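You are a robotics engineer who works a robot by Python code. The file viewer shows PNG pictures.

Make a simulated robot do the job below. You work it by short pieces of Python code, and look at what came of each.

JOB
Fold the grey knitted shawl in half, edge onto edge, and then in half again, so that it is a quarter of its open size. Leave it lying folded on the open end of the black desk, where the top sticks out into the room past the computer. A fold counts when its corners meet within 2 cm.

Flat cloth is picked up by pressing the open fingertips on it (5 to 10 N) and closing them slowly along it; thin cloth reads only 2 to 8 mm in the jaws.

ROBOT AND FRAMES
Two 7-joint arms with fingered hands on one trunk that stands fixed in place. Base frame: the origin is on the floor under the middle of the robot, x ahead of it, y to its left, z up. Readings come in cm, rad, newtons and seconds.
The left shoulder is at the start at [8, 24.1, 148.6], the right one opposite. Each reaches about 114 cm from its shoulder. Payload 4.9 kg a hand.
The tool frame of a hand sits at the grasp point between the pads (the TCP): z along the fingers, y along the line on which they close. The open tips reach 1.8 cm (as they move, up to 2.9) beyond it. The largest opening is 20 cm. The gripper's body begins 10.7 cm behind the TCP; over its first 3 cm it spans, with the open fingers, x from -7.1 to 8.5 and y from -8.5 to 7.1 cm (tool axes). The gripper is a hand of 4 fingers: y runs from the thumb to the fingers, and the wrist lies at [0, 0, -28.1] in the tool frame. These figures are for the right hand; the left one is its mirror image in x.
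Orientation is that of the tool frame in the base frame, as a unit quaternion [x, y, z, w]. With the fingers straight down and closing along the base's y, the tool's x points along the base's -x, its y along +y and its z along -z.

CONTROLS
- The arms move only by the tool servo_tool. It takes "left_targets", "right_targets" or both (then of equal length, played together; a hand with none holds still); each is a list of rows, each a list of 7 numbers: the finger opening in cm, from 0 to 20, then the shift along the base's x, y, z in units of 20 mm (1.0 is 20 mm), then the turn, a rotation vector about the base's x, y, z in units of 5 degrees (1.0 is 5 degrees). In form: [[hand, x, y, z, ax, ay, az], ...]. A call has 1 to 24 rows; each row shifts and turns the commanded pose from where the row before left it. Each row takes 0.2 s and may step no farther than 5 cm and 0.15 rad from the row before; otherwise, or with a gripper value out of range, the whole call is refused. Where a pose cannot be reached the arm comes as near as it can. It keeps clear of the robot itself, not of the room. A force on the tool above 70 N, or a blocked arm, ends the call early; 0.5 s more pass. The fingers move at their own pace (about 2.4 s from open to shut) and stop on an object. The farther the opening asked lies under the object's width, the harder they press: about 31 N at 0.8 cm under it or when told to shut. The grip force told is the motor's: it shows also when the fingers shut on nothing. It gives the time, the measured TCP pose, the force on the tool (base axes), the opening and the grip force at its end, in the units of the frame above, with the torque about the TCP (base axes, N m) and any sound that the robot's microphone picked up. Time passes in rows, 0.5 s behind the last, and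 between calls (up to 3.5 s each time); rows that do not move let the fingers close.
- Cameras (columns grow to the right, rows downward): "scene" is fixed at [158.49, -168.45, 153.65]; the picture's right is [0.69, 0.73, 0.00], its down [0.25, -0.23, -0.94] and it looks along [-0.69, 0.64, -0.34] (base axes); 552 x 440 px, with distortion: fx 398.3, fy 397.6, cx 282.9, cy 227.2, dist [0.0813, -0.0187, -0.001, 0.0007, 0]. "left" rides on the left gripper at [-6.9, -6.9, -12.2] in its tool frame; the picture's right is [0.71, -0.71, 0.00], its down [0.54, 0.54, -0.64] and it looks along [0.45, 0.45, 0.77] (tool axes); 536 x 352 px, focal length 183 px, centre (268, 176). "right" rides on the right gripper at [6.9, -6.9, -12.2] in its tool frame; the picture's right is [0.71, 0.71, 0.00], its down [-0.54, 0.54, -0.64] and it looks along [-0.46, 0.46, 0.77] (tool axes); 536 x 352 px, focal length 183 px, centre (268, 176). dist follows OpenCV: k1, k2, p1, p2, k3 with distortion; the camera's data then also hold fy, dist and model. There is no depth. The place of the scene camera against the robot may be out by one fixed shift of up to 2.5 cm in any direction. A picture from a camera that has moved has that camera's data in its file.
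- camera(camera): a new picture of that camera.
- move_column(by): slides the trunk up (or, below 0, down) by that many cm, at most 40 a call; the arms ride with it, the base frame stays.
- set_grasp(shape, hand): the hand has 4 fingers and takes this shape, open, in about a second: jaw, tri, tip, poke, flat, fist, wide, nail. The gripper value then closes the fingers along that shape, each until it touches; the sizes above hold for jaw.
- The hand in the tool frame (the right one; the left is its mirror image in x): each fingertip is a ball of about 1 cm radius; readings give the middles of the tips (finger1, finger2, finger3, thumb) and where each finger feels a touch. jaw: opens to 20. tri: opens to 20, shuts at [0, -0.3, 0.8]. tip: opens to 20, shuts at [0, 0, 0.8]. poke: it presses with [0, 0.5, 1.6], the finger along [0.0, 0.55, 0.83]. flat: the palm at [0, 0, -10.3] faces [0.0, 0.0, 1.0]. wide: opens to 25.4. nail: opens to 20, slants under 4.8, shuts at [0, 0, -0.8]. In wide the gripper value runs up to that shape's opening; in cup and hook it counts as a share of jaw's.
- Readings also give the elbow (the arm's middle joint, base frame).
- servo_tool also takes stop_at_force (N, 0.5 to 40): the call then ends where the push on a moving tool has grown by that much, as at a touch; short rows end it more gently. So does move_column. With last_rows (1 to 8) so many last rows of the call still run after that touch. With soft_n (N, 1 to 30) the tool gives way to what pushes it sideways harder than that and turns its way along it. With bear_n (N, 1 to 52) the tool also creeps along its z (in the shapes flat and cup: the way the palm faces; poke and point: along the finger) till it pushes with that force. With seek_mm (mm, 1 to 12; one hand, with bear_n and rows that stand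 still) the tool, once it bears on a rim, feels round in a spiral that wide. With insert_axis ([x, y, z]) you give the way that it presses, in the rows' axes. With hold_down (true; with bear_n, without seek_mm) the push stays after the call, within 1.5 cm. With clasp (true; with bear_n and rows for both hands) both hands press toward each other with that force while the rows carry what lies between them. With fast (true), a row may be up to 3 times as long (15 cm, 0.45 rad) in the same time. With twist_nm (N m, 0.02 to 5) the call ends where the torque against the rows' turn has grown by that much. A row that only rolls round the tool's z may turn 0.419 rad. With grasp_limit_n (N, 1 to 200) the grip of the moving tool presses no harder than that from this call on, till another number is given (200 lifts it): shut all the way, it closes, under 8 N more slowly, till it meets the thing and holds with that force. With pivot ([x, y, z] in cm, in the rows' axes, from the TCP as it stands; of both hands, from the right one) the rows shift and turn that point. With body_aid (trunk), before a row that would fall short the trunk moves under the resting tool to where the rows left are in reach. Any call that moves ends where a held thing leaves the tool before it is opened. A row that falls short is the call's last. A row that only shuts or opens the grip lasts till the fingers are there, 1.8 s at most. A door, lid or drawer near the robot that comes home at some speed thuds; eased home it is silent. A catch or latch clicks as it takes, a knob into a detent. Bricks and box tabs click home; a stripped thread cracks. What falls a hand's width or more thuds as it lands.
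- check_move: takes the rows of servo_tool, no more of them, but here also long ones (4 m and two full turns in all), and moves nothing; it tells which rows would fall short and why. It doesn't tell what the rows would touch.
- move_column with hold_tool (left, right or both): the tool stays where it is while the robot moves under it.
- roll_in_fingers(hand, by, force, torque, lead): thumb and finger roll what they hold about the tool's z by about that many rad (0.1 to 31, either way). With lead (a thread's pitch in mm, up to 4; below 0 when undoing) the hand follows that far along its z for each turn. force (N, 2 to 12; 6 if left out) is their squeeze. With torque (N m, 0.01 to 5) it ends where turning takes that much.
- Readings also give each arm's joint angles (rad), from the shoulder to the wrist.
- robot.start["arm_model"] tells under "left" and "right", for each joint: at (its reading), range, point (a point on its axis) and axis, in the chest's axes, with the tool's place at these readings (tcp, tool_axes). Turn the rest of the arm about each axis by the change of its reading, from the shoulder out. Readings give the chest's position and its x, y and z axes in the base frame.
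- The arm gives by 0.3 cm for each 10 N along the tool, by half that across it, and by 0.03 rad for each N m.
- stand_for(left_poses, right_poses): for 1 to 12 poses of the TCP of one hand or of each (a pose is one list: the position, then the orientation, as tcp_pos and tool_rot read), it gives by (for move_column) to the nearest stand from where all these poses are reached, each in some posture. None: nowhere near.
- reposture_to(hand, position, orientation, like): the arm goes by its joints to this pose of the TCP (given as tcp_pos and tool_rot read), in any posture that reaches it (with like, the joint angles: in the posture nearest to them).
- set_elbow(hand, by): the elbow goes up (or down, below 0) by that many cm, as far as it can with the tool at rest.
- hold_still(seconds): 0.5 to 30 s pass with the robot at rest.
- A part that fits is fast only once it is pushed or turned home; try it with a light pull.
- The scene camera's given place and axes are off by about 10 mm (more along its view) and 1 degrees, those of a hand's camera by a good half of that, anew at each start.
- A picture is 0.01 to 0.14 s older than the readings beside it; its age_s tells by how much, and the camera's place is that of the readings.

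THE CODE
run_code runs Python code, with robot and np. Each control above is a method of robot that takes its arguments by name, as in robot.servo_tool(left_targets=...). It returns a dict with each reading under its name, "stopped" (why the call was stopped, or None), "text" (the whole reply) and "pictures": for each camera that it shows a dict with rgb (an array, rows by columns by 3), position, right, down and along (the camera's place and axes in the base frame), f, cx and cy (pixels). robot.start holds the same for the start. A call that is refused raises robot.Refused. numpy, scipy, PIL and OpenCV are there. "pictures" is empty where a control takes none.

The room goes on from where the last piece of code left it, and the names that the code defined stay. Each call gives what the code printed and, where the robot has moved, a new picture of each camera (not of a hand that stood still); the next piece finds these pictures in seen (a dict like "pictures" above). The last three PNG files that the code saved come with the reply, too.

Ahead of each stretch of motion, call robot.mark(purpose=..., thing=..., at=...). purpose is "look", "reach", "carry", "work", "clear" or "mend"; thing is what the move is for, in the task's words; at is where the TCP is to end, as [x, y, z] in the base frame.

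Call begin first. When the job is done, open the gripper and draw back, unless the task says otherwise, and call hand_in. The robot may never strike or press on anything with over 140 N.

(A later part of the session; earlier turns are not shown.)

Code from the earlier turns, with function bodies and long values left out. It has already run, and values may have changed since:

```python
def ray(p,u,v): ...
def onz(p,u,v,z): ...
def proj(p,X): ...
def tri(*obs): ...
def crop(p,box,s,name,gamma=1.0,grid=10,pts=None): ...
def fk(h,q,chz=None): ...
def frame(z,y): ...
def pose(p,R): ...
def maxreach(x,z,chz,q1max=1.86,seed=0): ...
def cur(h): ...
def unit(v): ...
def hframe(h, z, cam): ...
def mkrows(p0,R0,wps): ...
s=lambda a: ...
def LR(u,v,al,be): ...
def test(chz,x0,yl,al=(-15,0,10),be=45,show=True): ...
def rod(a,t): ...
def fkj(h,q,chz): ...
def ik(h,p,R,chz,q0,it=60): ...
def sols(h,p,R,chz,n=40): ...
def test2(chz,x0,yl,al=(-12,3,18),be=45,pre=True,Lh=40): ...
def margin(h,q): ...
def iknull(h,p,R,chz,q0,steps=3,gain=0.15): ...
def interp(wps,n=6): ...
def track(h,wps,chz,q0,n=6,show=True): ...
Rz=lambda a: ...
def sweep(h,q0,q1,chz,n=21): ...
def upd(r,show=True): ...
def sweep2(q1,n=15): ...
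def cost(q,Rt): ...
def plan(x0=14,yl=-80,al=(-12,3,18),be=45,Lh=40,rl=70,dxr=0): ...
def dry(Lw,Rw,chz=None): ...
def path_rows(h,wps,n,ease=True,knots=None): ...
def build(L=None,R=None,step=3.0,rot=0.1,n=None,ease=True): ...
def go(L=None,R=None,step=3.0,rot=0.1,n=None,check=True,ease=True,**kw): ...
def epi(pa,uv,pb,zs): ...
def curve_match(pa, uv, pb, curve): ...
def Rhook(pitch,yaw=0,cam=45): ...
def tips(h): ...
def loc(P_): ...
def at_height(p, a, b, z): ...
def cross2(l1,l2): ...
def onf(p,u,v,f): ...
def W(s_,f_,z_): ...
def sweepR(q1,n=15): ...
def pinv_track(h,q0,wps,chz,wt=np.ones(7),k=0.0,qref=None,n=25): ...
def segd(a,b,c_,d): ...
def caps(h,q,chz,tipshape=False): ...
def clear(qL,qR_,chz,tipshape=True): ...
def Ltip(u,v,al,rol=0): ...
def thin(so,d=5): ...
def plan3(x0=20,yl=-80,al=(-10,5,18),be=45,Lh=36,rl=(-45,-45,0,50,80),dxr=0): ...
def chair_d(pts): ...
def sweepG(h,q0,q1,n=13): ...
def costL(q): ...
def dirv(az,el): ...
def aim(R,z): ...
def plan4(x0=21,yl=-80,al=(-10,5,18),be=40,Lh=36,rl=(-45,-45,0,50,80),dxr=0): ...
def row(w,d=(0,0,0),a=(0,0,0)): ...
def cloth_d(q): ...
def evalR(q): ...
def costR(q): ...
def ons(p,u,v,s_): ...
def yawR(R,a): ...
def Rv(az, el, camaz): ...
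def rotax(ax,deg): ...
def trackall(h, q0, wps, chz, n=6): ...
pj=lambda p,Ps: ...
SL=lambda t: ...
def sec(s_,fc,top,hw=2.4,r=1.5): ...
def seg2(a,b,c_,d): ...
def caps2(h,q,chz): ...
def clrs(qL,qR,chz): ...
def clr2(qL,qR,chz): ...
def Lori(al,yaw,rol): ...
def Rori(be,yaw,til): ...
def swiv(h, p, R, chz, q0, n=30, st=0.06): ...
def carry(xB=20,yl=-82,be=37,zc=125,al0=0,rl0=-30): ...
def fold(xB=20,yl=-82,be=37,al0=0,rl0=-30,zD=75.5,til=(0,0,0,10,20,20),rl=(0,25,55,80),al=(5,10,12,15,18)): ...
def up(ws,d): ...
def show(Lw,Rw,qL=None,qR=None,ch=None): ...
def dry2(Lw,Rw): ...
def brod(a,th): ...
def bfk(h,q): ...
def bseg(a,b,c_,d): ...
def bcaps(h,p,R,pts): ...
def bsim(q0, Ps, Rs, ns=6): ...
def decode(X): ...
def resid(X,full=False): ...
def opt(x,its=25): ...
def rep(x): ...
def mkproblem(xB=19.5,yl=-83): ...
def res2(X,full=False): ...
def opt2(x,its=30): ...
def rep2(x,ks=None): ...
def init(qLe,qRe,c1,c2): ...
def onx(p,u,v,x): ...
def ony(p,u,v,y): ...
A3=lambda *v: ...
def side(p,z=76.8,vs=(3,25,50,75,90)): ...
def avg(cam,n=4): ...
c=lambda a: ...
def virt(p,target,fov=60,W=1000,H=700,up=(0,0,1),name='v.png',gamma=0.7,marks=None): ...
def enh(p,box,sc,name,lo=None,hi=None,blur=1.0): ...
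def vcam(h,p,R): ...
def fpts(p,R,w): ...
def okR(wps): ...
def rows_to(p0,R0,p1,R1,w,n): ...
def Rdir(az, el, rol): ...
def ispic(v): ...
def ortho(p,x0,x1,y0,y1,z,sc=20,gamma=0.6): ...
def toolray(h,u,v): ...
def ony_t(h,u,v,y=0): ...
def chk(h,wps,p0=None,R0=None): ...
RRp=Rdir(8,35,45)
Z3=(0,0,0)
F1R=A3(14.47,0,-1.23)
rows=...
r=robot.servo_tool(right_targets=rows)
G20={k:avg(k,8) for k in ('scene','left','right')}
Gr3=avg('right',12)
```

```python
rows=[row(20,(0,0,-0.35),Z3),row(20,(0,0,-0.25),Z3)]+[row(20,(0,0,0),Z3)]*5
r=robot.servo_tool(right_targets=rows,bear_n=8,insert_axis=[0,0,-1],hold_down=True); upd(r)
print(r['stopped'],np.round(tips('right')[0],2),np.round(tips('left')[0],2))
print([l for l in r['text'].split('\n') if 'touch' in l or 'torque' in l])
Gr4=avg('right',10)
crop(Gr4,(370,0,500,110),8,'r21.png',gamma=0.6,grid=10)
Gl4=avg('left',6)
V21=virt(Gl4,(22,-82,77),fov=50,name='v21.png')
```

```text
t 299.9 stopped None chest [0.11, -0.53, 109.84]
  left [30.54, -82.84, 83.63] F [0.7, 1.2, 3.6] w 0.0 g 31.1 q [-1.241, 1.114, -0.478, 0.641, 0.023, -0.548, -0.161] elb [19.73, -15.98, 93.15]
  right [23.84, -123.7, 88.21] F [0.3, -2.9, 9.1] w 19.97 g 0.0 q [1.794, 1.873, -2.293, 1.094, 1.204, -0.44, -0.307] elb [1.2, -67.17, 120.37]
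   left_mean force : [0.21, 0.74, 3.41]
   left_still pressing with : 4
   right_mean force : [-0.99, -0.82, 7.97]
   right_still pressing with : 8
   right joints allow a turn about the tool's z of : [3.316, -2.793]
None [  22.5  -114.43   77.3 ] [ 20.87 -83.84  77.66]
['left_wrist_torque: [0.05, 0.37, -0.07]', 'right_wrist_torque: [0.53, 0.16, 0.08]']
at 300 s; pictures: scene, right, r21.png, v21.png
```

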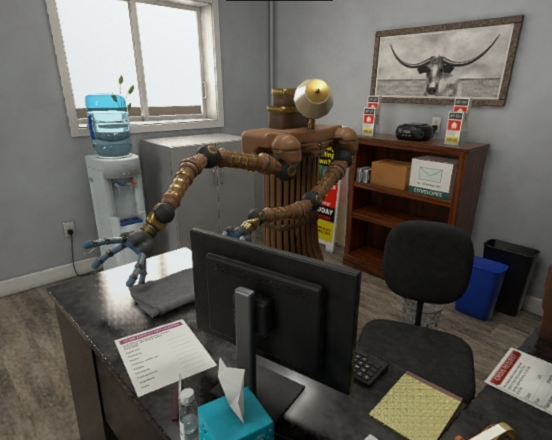

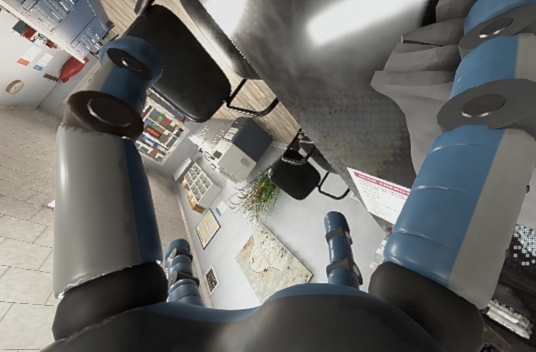

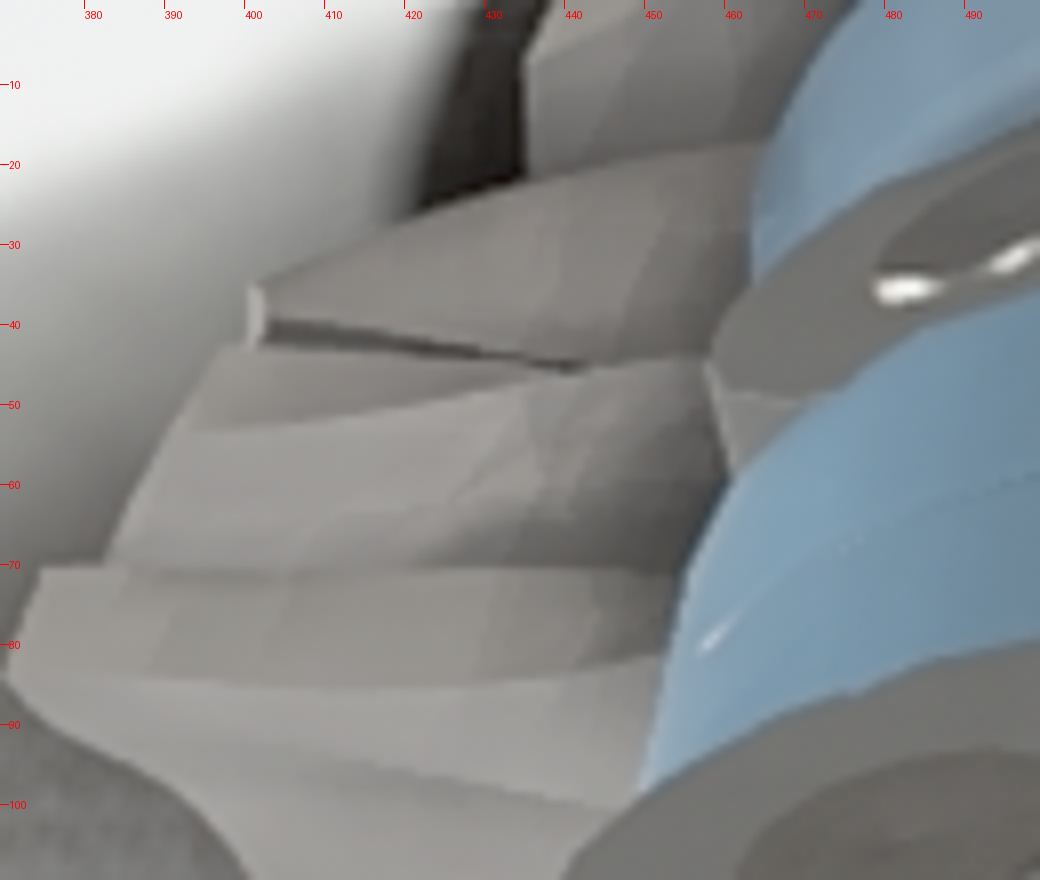

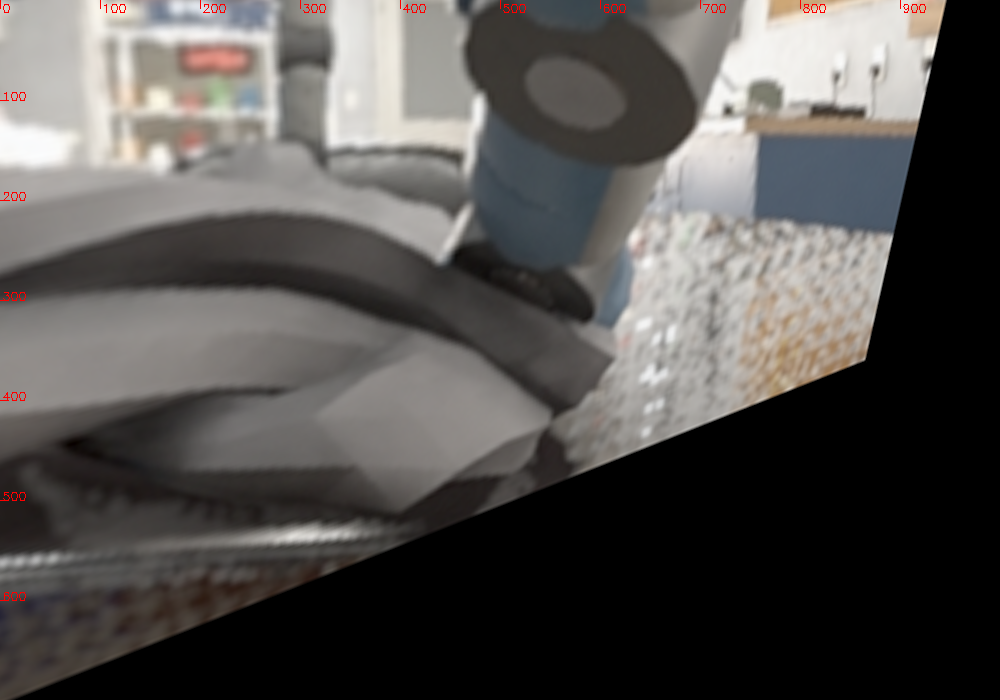

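```python
rows=[row(20,(0,-0.2,0),Z3)]+[row(20,(0,-0.32,0),Z3)]*5+[row(20,(0,-0.2,0),Z3)]+[row(20,(0,0,0),Z3)]*2
r=robot.servo_tool(right_targets=rows,bear_n=8,insert_axis=[0,0,-1],hold_down=True); upd(r)
print(r['stopped'],np.round(tips('right')[0],2),np.round(tips('left')[0],2),r['right_fingertips'][0])
Gr5=avg('right',10)
crop(Gr5,(370,0,500,110),8,'r22.png',gamma=0.6,grid=10)
Gl5=avg('left',6)
V22=virt(Gl5,(22,-82,77),fov=50,name='v22.png')
Gs5=avg('scene',10)
crop(Gs5,(108,260,178,320),14,'s22.png',gamma=0.7,grid=5)
```

```text
t 302.2 stopped None chest [0.12, -0.53, 109.83]
  left [30.59, -82.83, 83.6] F [0.2, -1.3, 2.8] w 0.0 g 31.3 q [-1.241, 1.112, -0.478, 0.641, 0.01, -0.546, -0.15] elb [19.76, -15.86, 93.1]
  right [23.97, -125.43, 88.09] F [-0.4, 4.7, 4.6] w 19.97 g 0.0 q [1.766, 1.831, -2.271, 0.983, 1.354, -0.445, -0.492] elb [2.56, -68.22, 118.46]
   left_mean force : [0.14, -0.75, 2.98]
   left_still pressing with : 4
   right_mean force : [-0.67, 3.57, 6.68]
   right_still pressing with : 8
   right joints allow a turn about the tool's z of : [3.665, -2.618]
None [  22.69 -115.83   77.2 ] [ 21.04 -83.85  77.67] [14.52, 0.03, -1.19]
at 302 s; pictures: scene, right, r22.png, v22.png, s22.png
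```

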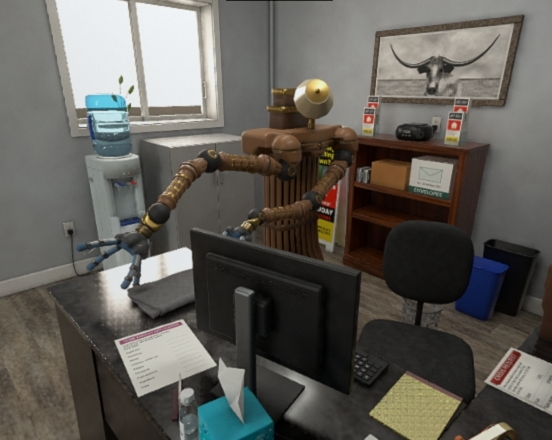

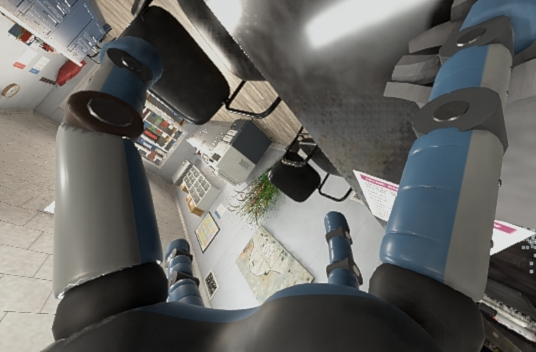

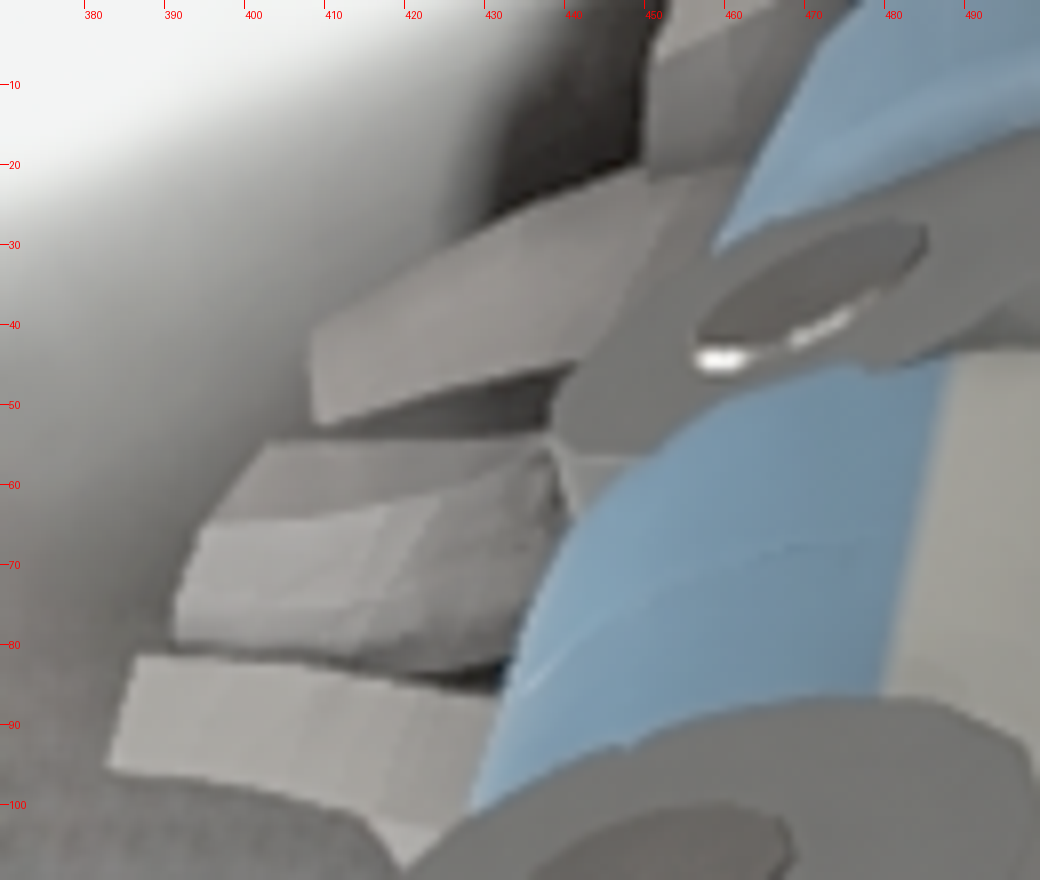

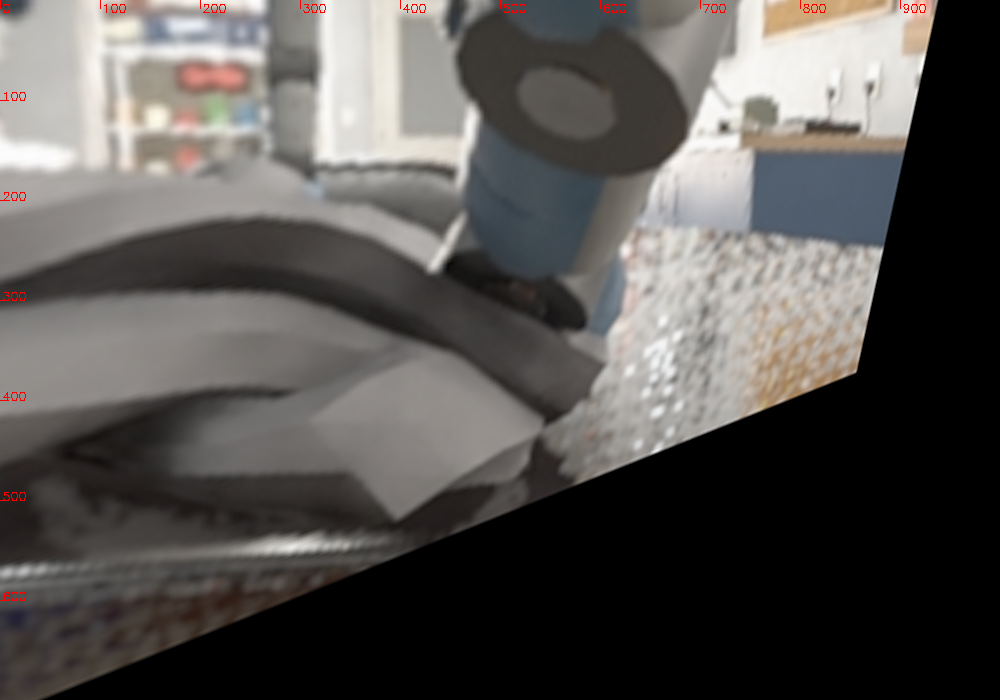

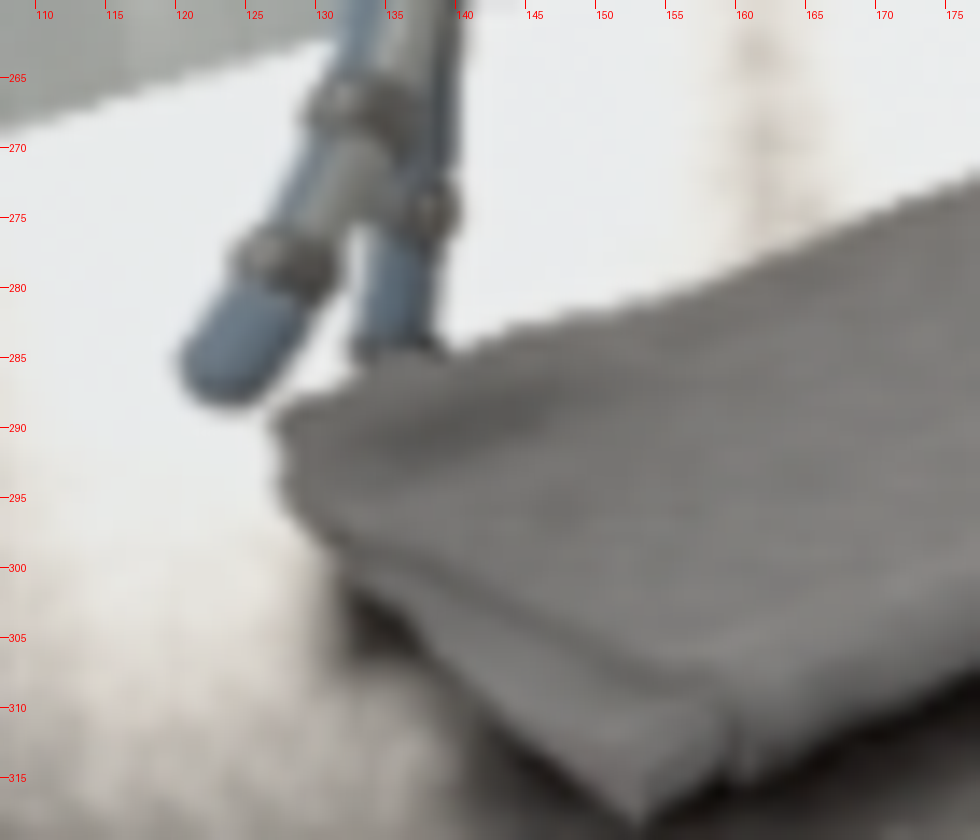

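```python
for nm,a,b,z in [('B1',(435.2,7),(450.5,8),77.0),('B2low',(401,35),(408.3,41),77.5),('A2',(397,43),(403,54.5),78.3),('A1',(374.5,70.5),(386.3,81.5),79.5)]:
    pa_=onz(Gr4,*a,z); pb_=onz(Gr5,*b,z); print(nm,np.round(pa_,2),np.round(pb_,2),np.round(pb_-pa_,2))
print('Qtip',np.round(onz(V21,405,510,75.8),2),np.round(onz(V22,397,520,75.8),2))
print(np.round(Gr4['position'],2),np.round(Gr5['position'],2))
```

```text
B1 [  21.54 -116.49   77.  ] [  21.96 -117.69   77.  ] [ 0.42 -1.2   0.  ]
B2low [  22.11 -117.98   77.5 ] [  22.69 -119.46   77.5 ] [ 0.58 -1.48  0.  ]
A2 [  22.04 -117.81   78.3 ] [  22.93 -119.44   78.3 ] [ 0.9  -1.64  0.  ]
A1 [  22.65 -118.7    79.5 ] [  23.7  -120.03   79.5 ] [ 1.05 -1.33  0.  ]
Qtip [ 23.53 -79.6   75.8 ] [ 23.65 -79.25  75.8 ]
[  15.01 -110.8    89.88] [  15.08 -112.75   90.  ]
at 302 s; pictures: none, as the robot has not moved
```

```python
rows=[row(20,(-0.1,-0.3,0),Z3)]*5+[row(20,(0,0,0),Z3)]*3
r=robot.servo_tool(right_targets=rows,bear_n=8,insert_axis=[0,0,-1],hold_down=True); upd(r)
print(r['stopped'],np.round(tips('right')[0],2),np.round(tips('left')[0],2),r['right_fingertips'][0])
Gr6=avg('right',10)
crop(Gr6,(370,0,500,110),8,'r23.png',gamma=0.6,grid=10)
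Gl6=avg('left',6)
V23=virt(Gl6,(22,-82,77),fov=50,name='v23.png')
Gs6=avg('scene',10)
crop(Gs6,(108,265,178,325),14,'s23.png',gamma=0.7,grid=5)
```

```text
t 304.4 stopped None chest [0.14, -0.51, 109.84]
  left [30.64, -82.85, 83.55] F [0.3, 0.3, 3.0] w 0.0 g 31.1 q [-1.243, 1.112, -0.476, 0.637, 0.007, -0.545, -0.147] elb [19.7, -16.26, 93.03]
  right [23.77, -126.88, 88.08] F [2.8, 2.8, 7.9] w 19.97 g 0.0 q [1.751, 1.789, -2.236, 0.892, 1.433, -0.45, -0.609] elb [3.39, -68.16, 117.02]
   left_mean force : [-0.33, -0.89, 2.83]
   left_still pressing with : 4
   right_mean force : [2.21, 2.64, 8.43]
   right_still pressing with : 8
   right joints allow a turn about the tool's z of : [4.538, -2.443]
None [  22.59 -117.     77.25] [ 21.02 -83.91  77.69] [14.64, -0.03, -1.43]
at 304 s; pictures: scene, right, r23.png, v23.png, s23.png
```

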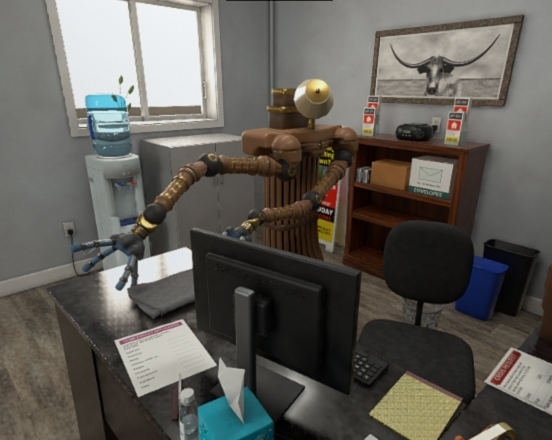

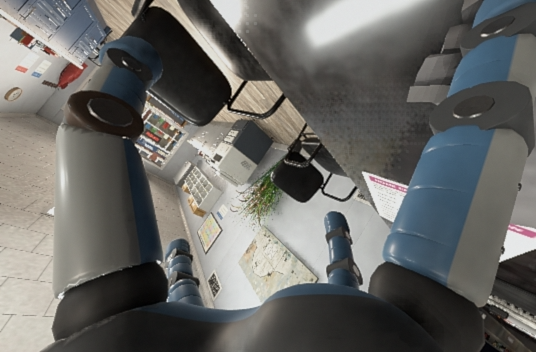

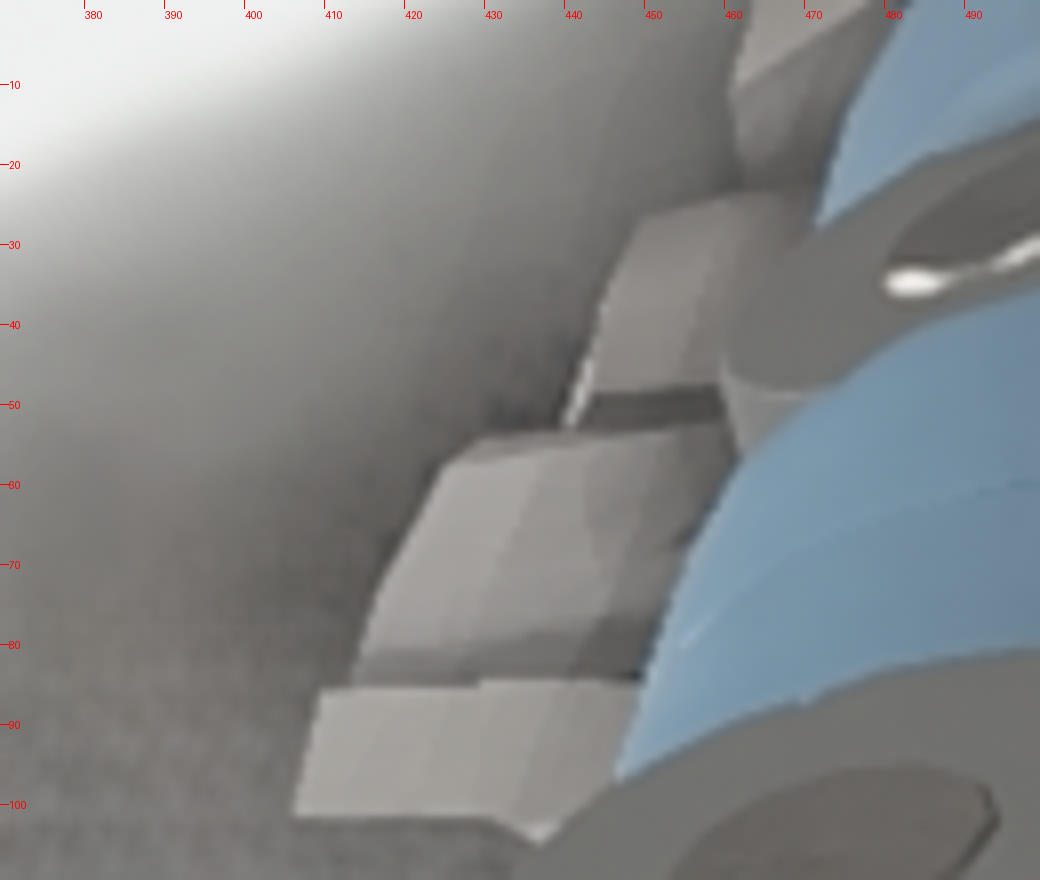

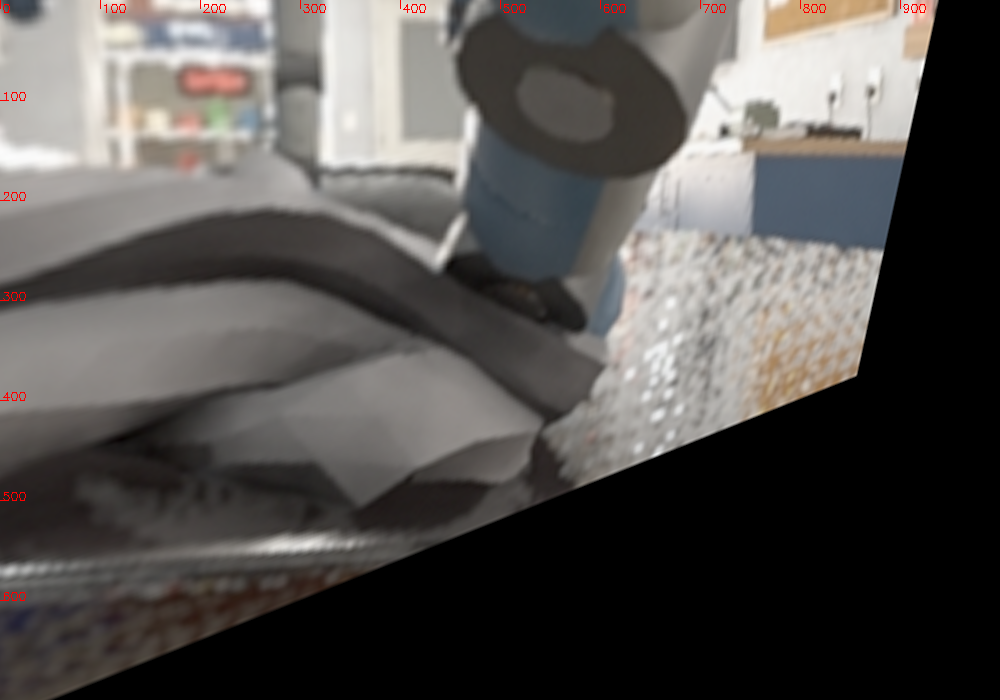

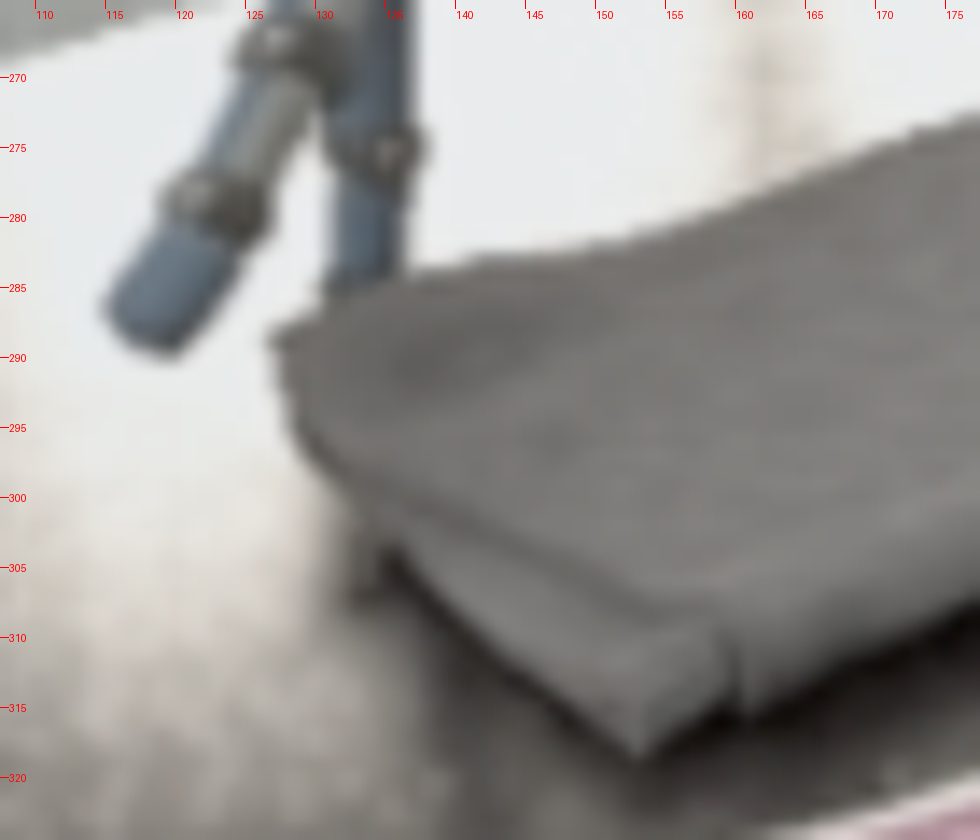

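```python
for nm,a,b,z in [('B1',(450.5,8),(461,11.5),77.0),('B2low',(408.3,41),(448.5,27),77.2),('B2top',(409,52.5),(443,48.5),77.8),('A2',(403,54.5),(429,54.3),78.0),('A1',(386.3,81.5),(409.5,85.5),79.5)]:
    pa_=onz(Gr5,*a,z); pb_=onz(Gr6,*b,z); print(nm,np.round(pa_,2),np.round(pb_,2),np.round(pb_-pa_,2))
print('Qtip',np.round(onz(V22,397,520,75.8),2),np.round(onz(V23,360,505,75.8),2))
print('P',[np.round(ony(V23,600,375,y),1) for y in (-80.5,-81,-81.5,-82)])
```

```text
B1 [  21.96 -117.69   77.  ] [  22.29 -118.63   77.  ] [ 0.33 -0.94  0.  ]
B2low [  22.88 -119.63   77.2 ] [  22.75 -119.06   77.2 ] [-0.12  0.56  0.  ]
B2top [  23.24 -119.39   77.8 ] [  23.49 -119.13   77.8 ] [0.25 0.26 0.  ]
A2 [  23.13 -119.62   78.  ] [  23.5  -119.69   78.  ] [ 0.37 -0.07  0.  ]
A1 [  23.7  -120.03   79.5 ] [  24.22 -120.17   79.5 ] [ 0.52 -0.13  0.  ]
Qtip [ 23.65 -79.25  75.8 ] [ 23.96 -79.79  75.8 ]
P [array([ 21.2, -80.5,  76.9]), array([ 21. , -81. ,  76.8]), array([ 20.8, -81.5,  76.7]), array([ 20.7, -82. ,  76.6])]
at 304 s; pictures: none, as the robot has not moved
```

```python
rows=[row(20,(-0.12,-0.3,0),Z3)]*3+[row(20,(0,0,0),Z3)]*2
r=robot.servo_tool(right_targets=rows,bear_n=8,insert_axis=[0,0,-1],hold_down=True); upd(r)
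print(r['stopped'],np.round(tips('right')[0],2),r['right_fingertips'][0])
rows=[row(20,(0,0.1,0.4),Z3),row(20,(0.1,0.2,0.45),Z3),row(20,(0.1,0.2,0.3),Z3)]
r=robot.servo_tool(right_targets=rows); upd(r)
print(r['stopped'],np.round(tips('right')[0],2),np.round(tips('left')[0],2),r['right_fingertips'][0])
Gr7=avg('right',10)
crop(Gr7,(370,0,536,120),6,'r24.png',gamma=0.6,grid=10)
Gl7=avg('left',6)
V24=virt(Gl7,(22,-82,77),fov=50,name='v24.png')
Gs7=avg('scene',10)
crop(Gs7,(108,265,178,325),14,'s24.png',gamma=0.7,grid=5)
```

```text
t 306.0 stopped None chest [0.12, -0.5, 109.85]
  left [30.64, -82.85, 83.57] F [0.1, -0.6, 3.0] w 0.0 g 31.1 q [-1.243, 1.112, -0.476, 0.637, 0.007, -0.543, -0.147] elb [19.7, -16.26, 93.03]
  right [23.22, -127.83, 87.93] F [-0.3, 3.3, 7.8] w 19.97 g 0.0 q [1.742, 1.761, -2.211, 0.831, 1.477, -0.456, -0.705] elb [3.29, -68.39, 115.86]
   left_mean force : [-0.3, -1.12, 3.14]
   left_still pressing with : 4
   right_mean force : [0.42, 3.53, 6.83]
   right_still pressing with : 8
   right joints allow a turn about the tool's z of : [3.84, -2.269]
None [  21.97 -118.46   77.2 ] [14.26, -0.01, -1.11]
t 307.2 stopped None chest [0.05, -0.61, 109.71]
  left [30.47, -82.87, 83.49] F [0.2, -0.9, 2.8] w 0.0 g 30.6 q [-1.241, 1.11, -0.478, 0.646, 0.012, -0.548, -0.152] elb [19.63, -15.95, 93.16]
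  right [23.12, -127.84, 88.83] F [0.2, -0.2, 0.4] w 19.97 g 0.0 q [1.751, 1.787, -2.234, 0.876, 1.395, -0.433, -0.599] elb [3.44, -67.81, 116.69]
   left_still pressing with : 4
   right joints allow a turn about the tool's z of : [3.84, -2.269]
None [  21.73 -117.97   77.58] [ 20.84 -83.9   77.64] [14.94, -0.04, -1.63]
at 307 s; pictures: scene, right, r24.png, v24.png, s24.png
```

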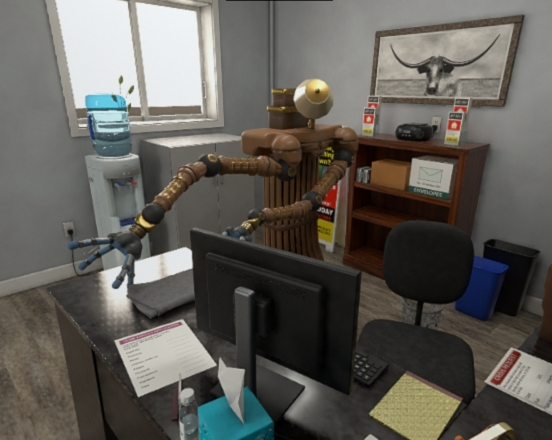

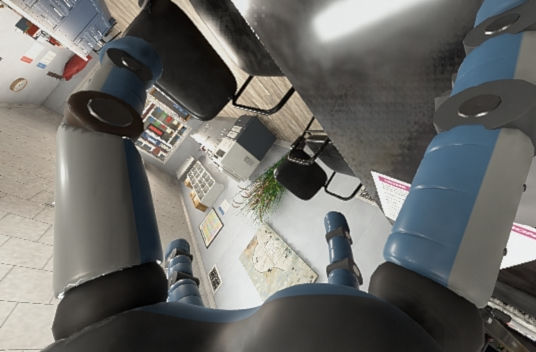

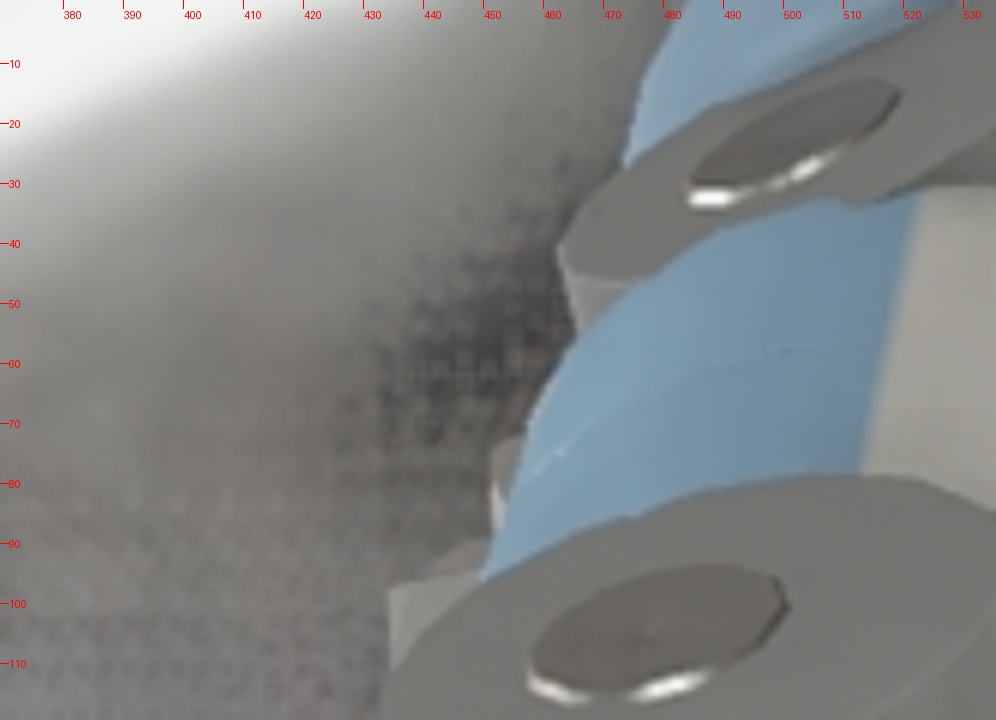

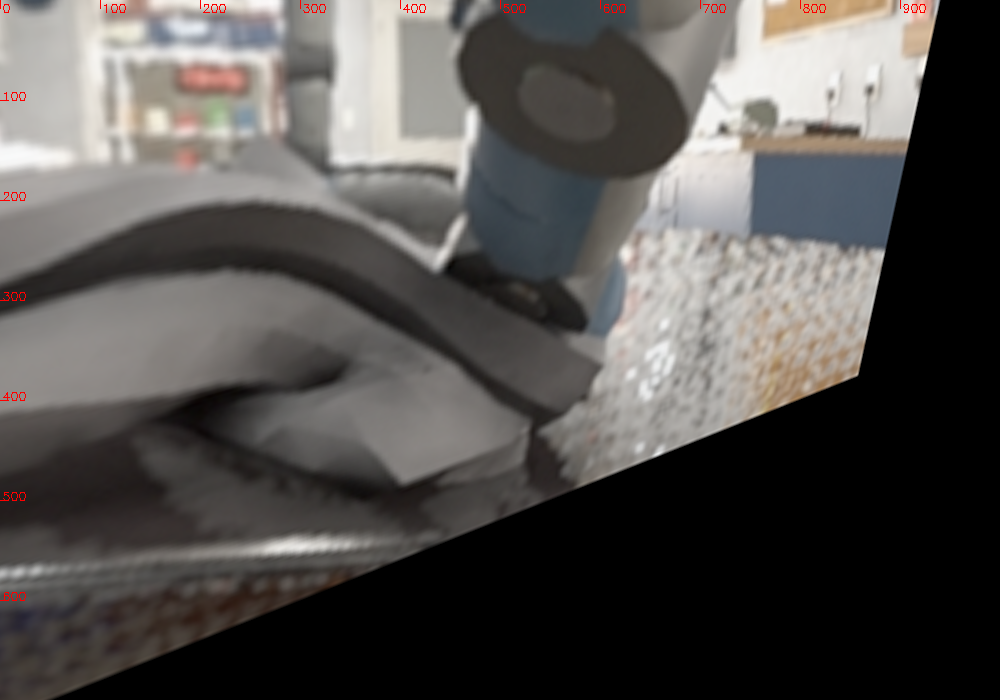

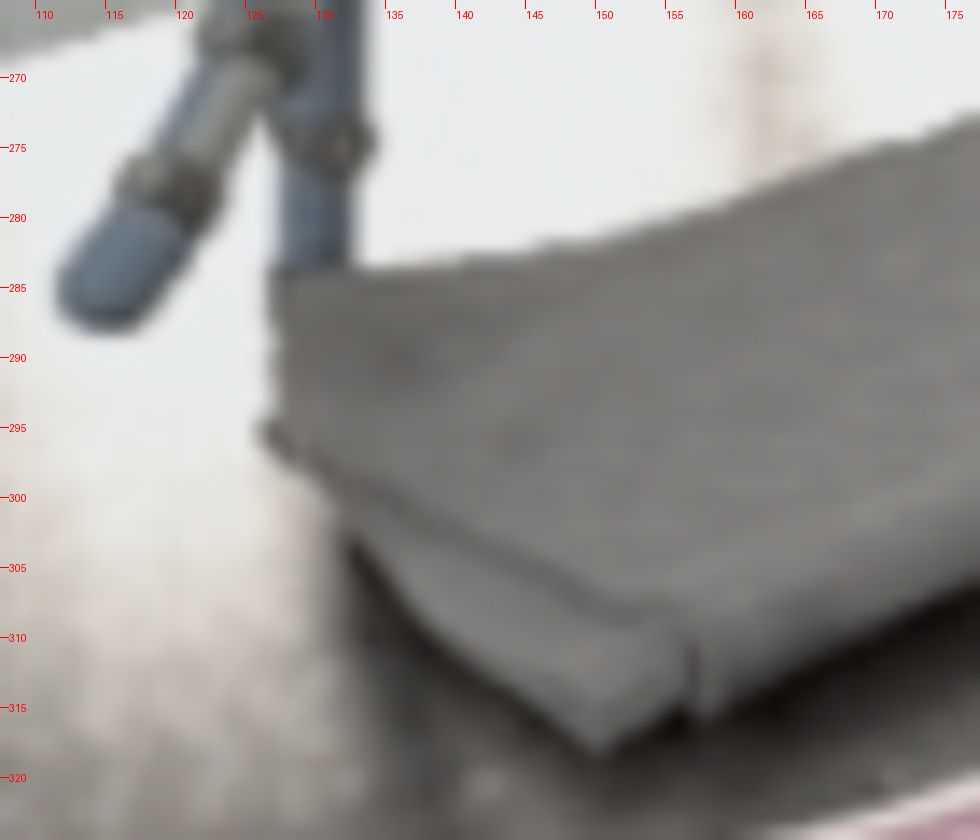

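```python
pR,RR=cur('right')
for tip_,Rr in [((17.6,-114.5,77.6),RRp),((15,-113.5,77.6),RRp),((14,-112,77.6),RRp),((15,-114,77.6),Rdir(0,30,45)),((15,-114,77.6),Rdir(0,25,30)),((16,-114,77.6),Rdir(0,25,15)),((16,-114,77.6),Rdir(-5,22,10)),((17,-115,77.6),Rdir(-5,22,0))]:
    P0=A3(*tip_)-Rr@F1R; vc=vcam('right',P0,Rr); d=A3(21,-119.5,76.5)-vc['position']
    th=P0+Rr@A3(0,-11,0.8); thk=P0+Rr@A3(0,-9.5,-5.5)
    print(tip_,np.round(P0,1),'cam',np.round(vc['position'],1),'elev',round(np.degrees(np.arctan2(-d[2],d[0]))),np.round(pj(vc,[A3(21,-119.8,77),A3(21,-117,76.5)]),0).tolist(),'thumb z',round(th[2],1),round(thk[2],1),chk('right',[(pR+A3(-4,0,0.6),RR,20,4),(P0,Rr,20,8)])[:70])
```

```text
(17.6, -114.5, 77.6) [  18.9 -123.7   88.7] cam [  10.1 -110.9   90.1] elev 51 [[396.0, 79.0], [445.0, 67.0]] thumb z 88.3 91.9 every row is in reach
(15, -113.5, 77.6) [  16.3 -122.7   88.7] cam [   7.5 -109.9   90.1] elev 45 [[391.0, 104.0], [432.0, 97.0]] thumb z 88.3 91.9 every row is in reach
(14, -112, 77.6) [  15.3 -121.2   88.7] cam [   6.5 -108.4   90.1] elev 43 [[378.0, 111.0], [413.0, 107.0]] thumb z 88.3 91.9 every row is in reach
(15, -114, 77.6) [  15.  -122.3   89.5] cam [   8.1 -108.3   89.6] elev 46 [[414.0, 105.0], [459.0, 97.0]] thumb z 89.1 92.3 every row is in reach
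(15, -114, 77.6) [  11.3 -121.    89.7] cam [   6.4 -106.4   87.2] elev 36 [[441.0, 88.0], [489.0, 76.0]] thumb z 86.8 89.8 every row is in reach
(16, -114, 77.6) [   8.8 -120.4   88.4] cam [   6.2 -105.4   85.1] elev 30 [[454.0, 68.0], [505.0, 46.0]] thumb z 83.1 86.5 every row is in reach
(16, -114, 77.6) [   7.2 -118.8   88.1] cam [   6.9 -103.8   83.8] elev 27 [[475.0, 57.0], [529.0, 32.0]] thumb z 82.0 85.1 every row is in reach
(17, -115, 77.6) [   6.4 -119.1   86.6] cam [   7.7 -104.2   82.1] elev 23 [[488.0, 36.0], [550.0, 1.0]] thumb z 79.1 82.5 every row is in reach
at 307 s; pictures: scene
```

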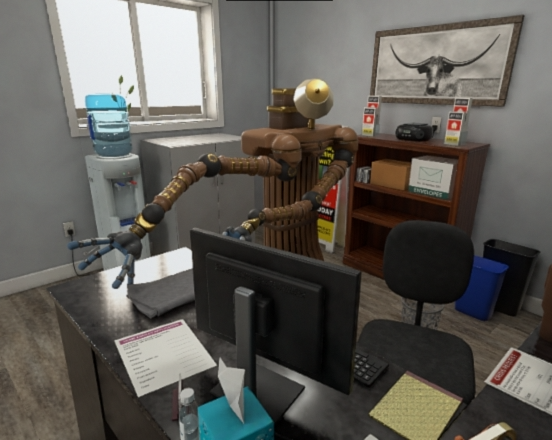

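```python
robot.mark(purpose="clear",thing="corner of the shawl",at=[18.5,-124.5,89.3])
rows=[row(20,(0,0,0.35),Z3),row(20,(-0.5,0,0.25),Z3),row(20,(-0.8,0,0),Z3),row(20,(-0.9,0.1,0),Z3),row(20,(-1.0,0.4,0),Z3),row(20,(-0.8,0.9,0),Z3),row(20,(-0.4,1.1,0),Z3),row(20,(-0.2,0.8,0),Z3)]
r=robot.servo_tool(right_targets=rows); upd(r)
print(r['stopped'],np.round(tips('right')[0],2),np.round(tips('left')[0],2),r['right_fingertips'][0])
Gr8=avg('right',10)
V25r=virt(Gr8,(21,-119,77.3),fov=32,name='v25r.png',gamma=0.6)
Gs8=avg('scene',10)
crop(Gs8,(108,265,178,325),14,'s25.png',gamma=0.7,grid=5)
```

```text
t 309.3 stopped None chest [0.18, -0.73, 109.8]
  left [30.47, -82.87, 83.47] F [-0.6, 1.2, 3.6] w 0.0 g 31.6 q [-1.241, 1.11, -0.478, 0.641, 0.012, -0.545, -0.15] elb [19.83, -16.21, 93.14]
  right [18.73, -124.44, 89.53] F [-0.8, 0.2, 0.6] w 19.97 g 0.0 q [1.873, 1.88, -2.269, 1.108, 1.211, -0.398, -0.361] elb [-1.78, -66.56, 120.97]
   left_still pressing with : 4
   right joints allow a turn about the tool's z of : [3.316, -2.793]
None [  17.47 -115.01   78.37] [ 20.86 -83.9   77.5 ] [14.6, 0.03, -1.36]
at 309 s; pictures: scene, right, v25r.png, s25.png
```

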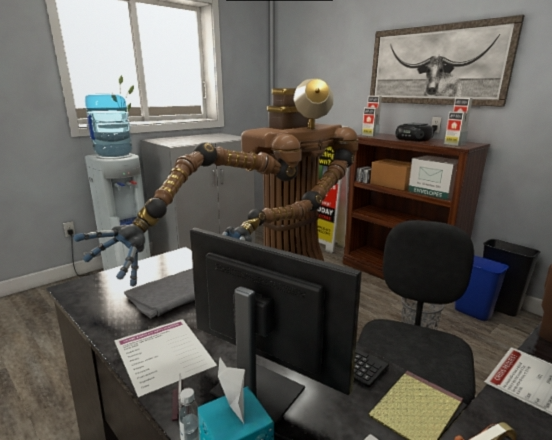

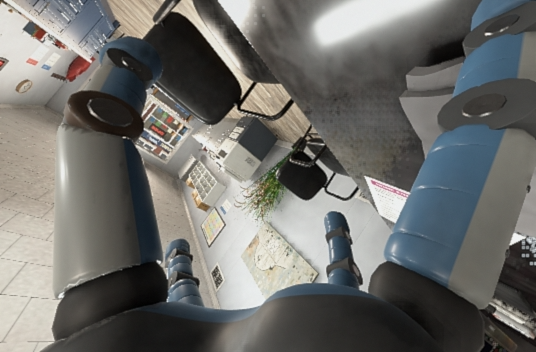

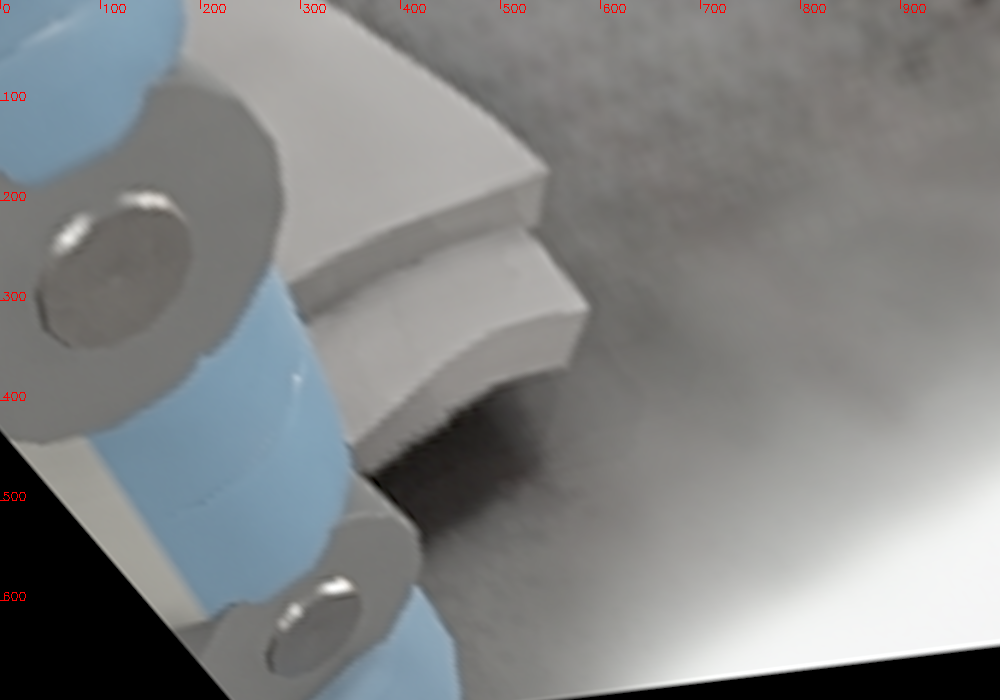

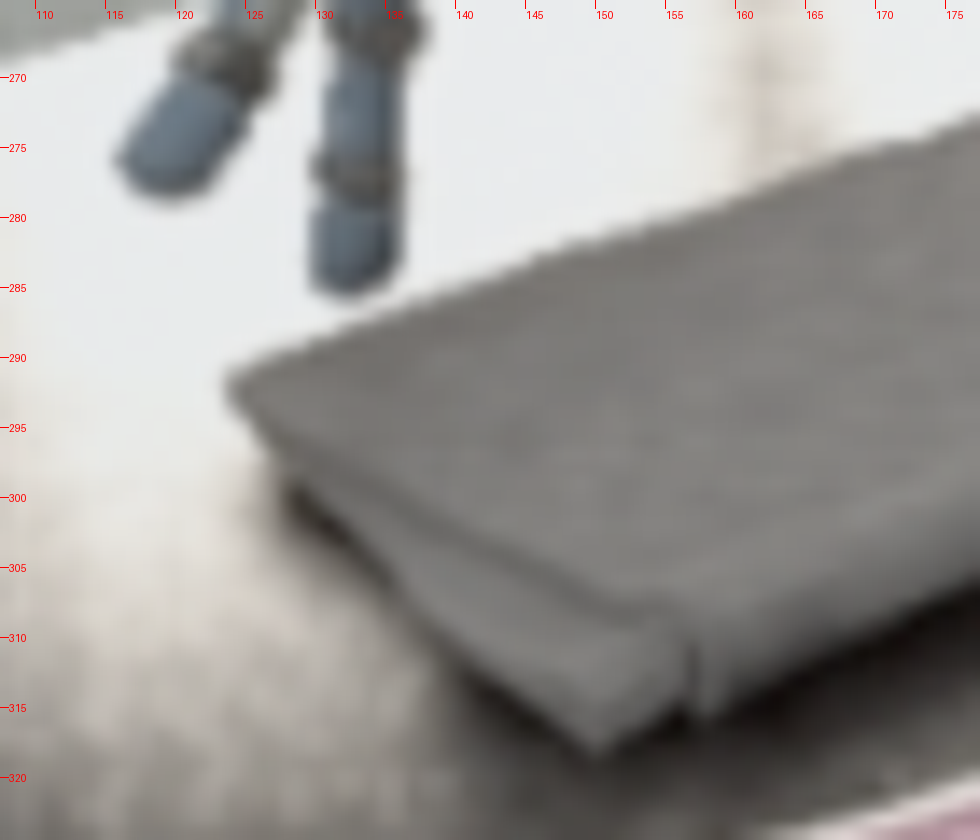

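```python
pR,RR=cur('right')
for tip_,Rr in [((16.5,-109.5,77.8),Rdir(-3,23,5)),((17,-110,77.8),Rdir(-3,22,0)),((16.5,-110.5,77.8),Rdir(0,22,0))]:
    P0=A3(*tip_)-Rr@F1R; vc=vcam('right',P0,Rr); d=A3(21,-119.5,76.5)-vc['position']
    th=P0+Rr@A3(0,-11,0.8); thk=P0+Rr@A3(0,-9.5,-5.5)
    print(tip_,np.round(P0,1),'cam',np.round(vc['position'],1),'elev',round(np.degrees(np.arctan2(-d[2],d[0]))),np.round(pj(vc,[A3(20.5,-119.8,77),A3(21,-117,76.5)]),0).tolist(),'thumb',np.round(th,1),np.round(thk,1),chk('right',[(P0,Rr,20,9)])[:120])
print('A1',np.round(onz(V25r,548,172,79.0),2),'A2',np.round(onz(V25r,590,308,78.1),2))
```

```text
(16.5, -109.5, 77.8) [   6.9 -114.5   87.5] cam [  6.9 -99.4  83.3] elev 26 [[417.0, 65.0], [451.0, 49.0]] thumb [  -1.4 -112.    80.7] [   0.  -106.6   84.1] right hand would fall short: row 4, 5, 6, 7, 8, 9 (row 4: joint 1, 3 at its end (1 is at the shoulder); short by 0.5 cm 
(17, -110, 77.8) [   6.5 -114.4   86.8] cam [  7.3 -99.5  82.3] elev 23 [[421.0, 57.0], [456.0, 38.0]] thumb [  -1.1 -111.9   79.3] [   0.2 -106.5   82.7] right hand would fall short: row 4, 5, 6, 7, 8, 9 (row 4: joint 1, 3 at its end (1 is at the shoulder); short by 0.7 cm 
(16.5, -110.5, 77.8) [   6.3 -115.5   86.8] cam [   6.3 -100.5   82.3] elev 22 [[424.0, 56.0], [462.0, 36.0]] thumb [  -1.5 -113.3   79.3] [  -0.4 -107.9   82.7] right hand would fall short: row 4, 5, 6, 7, 8, 9 (row 4: joint 1, 3 at its end (1 is at the shoulder); short by 0.9 cm 
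A1 [  21.53 -119.96   79.  ] A2 [  20.34 -119.69   78.1 ]
at 309 s; pictures: scene
```

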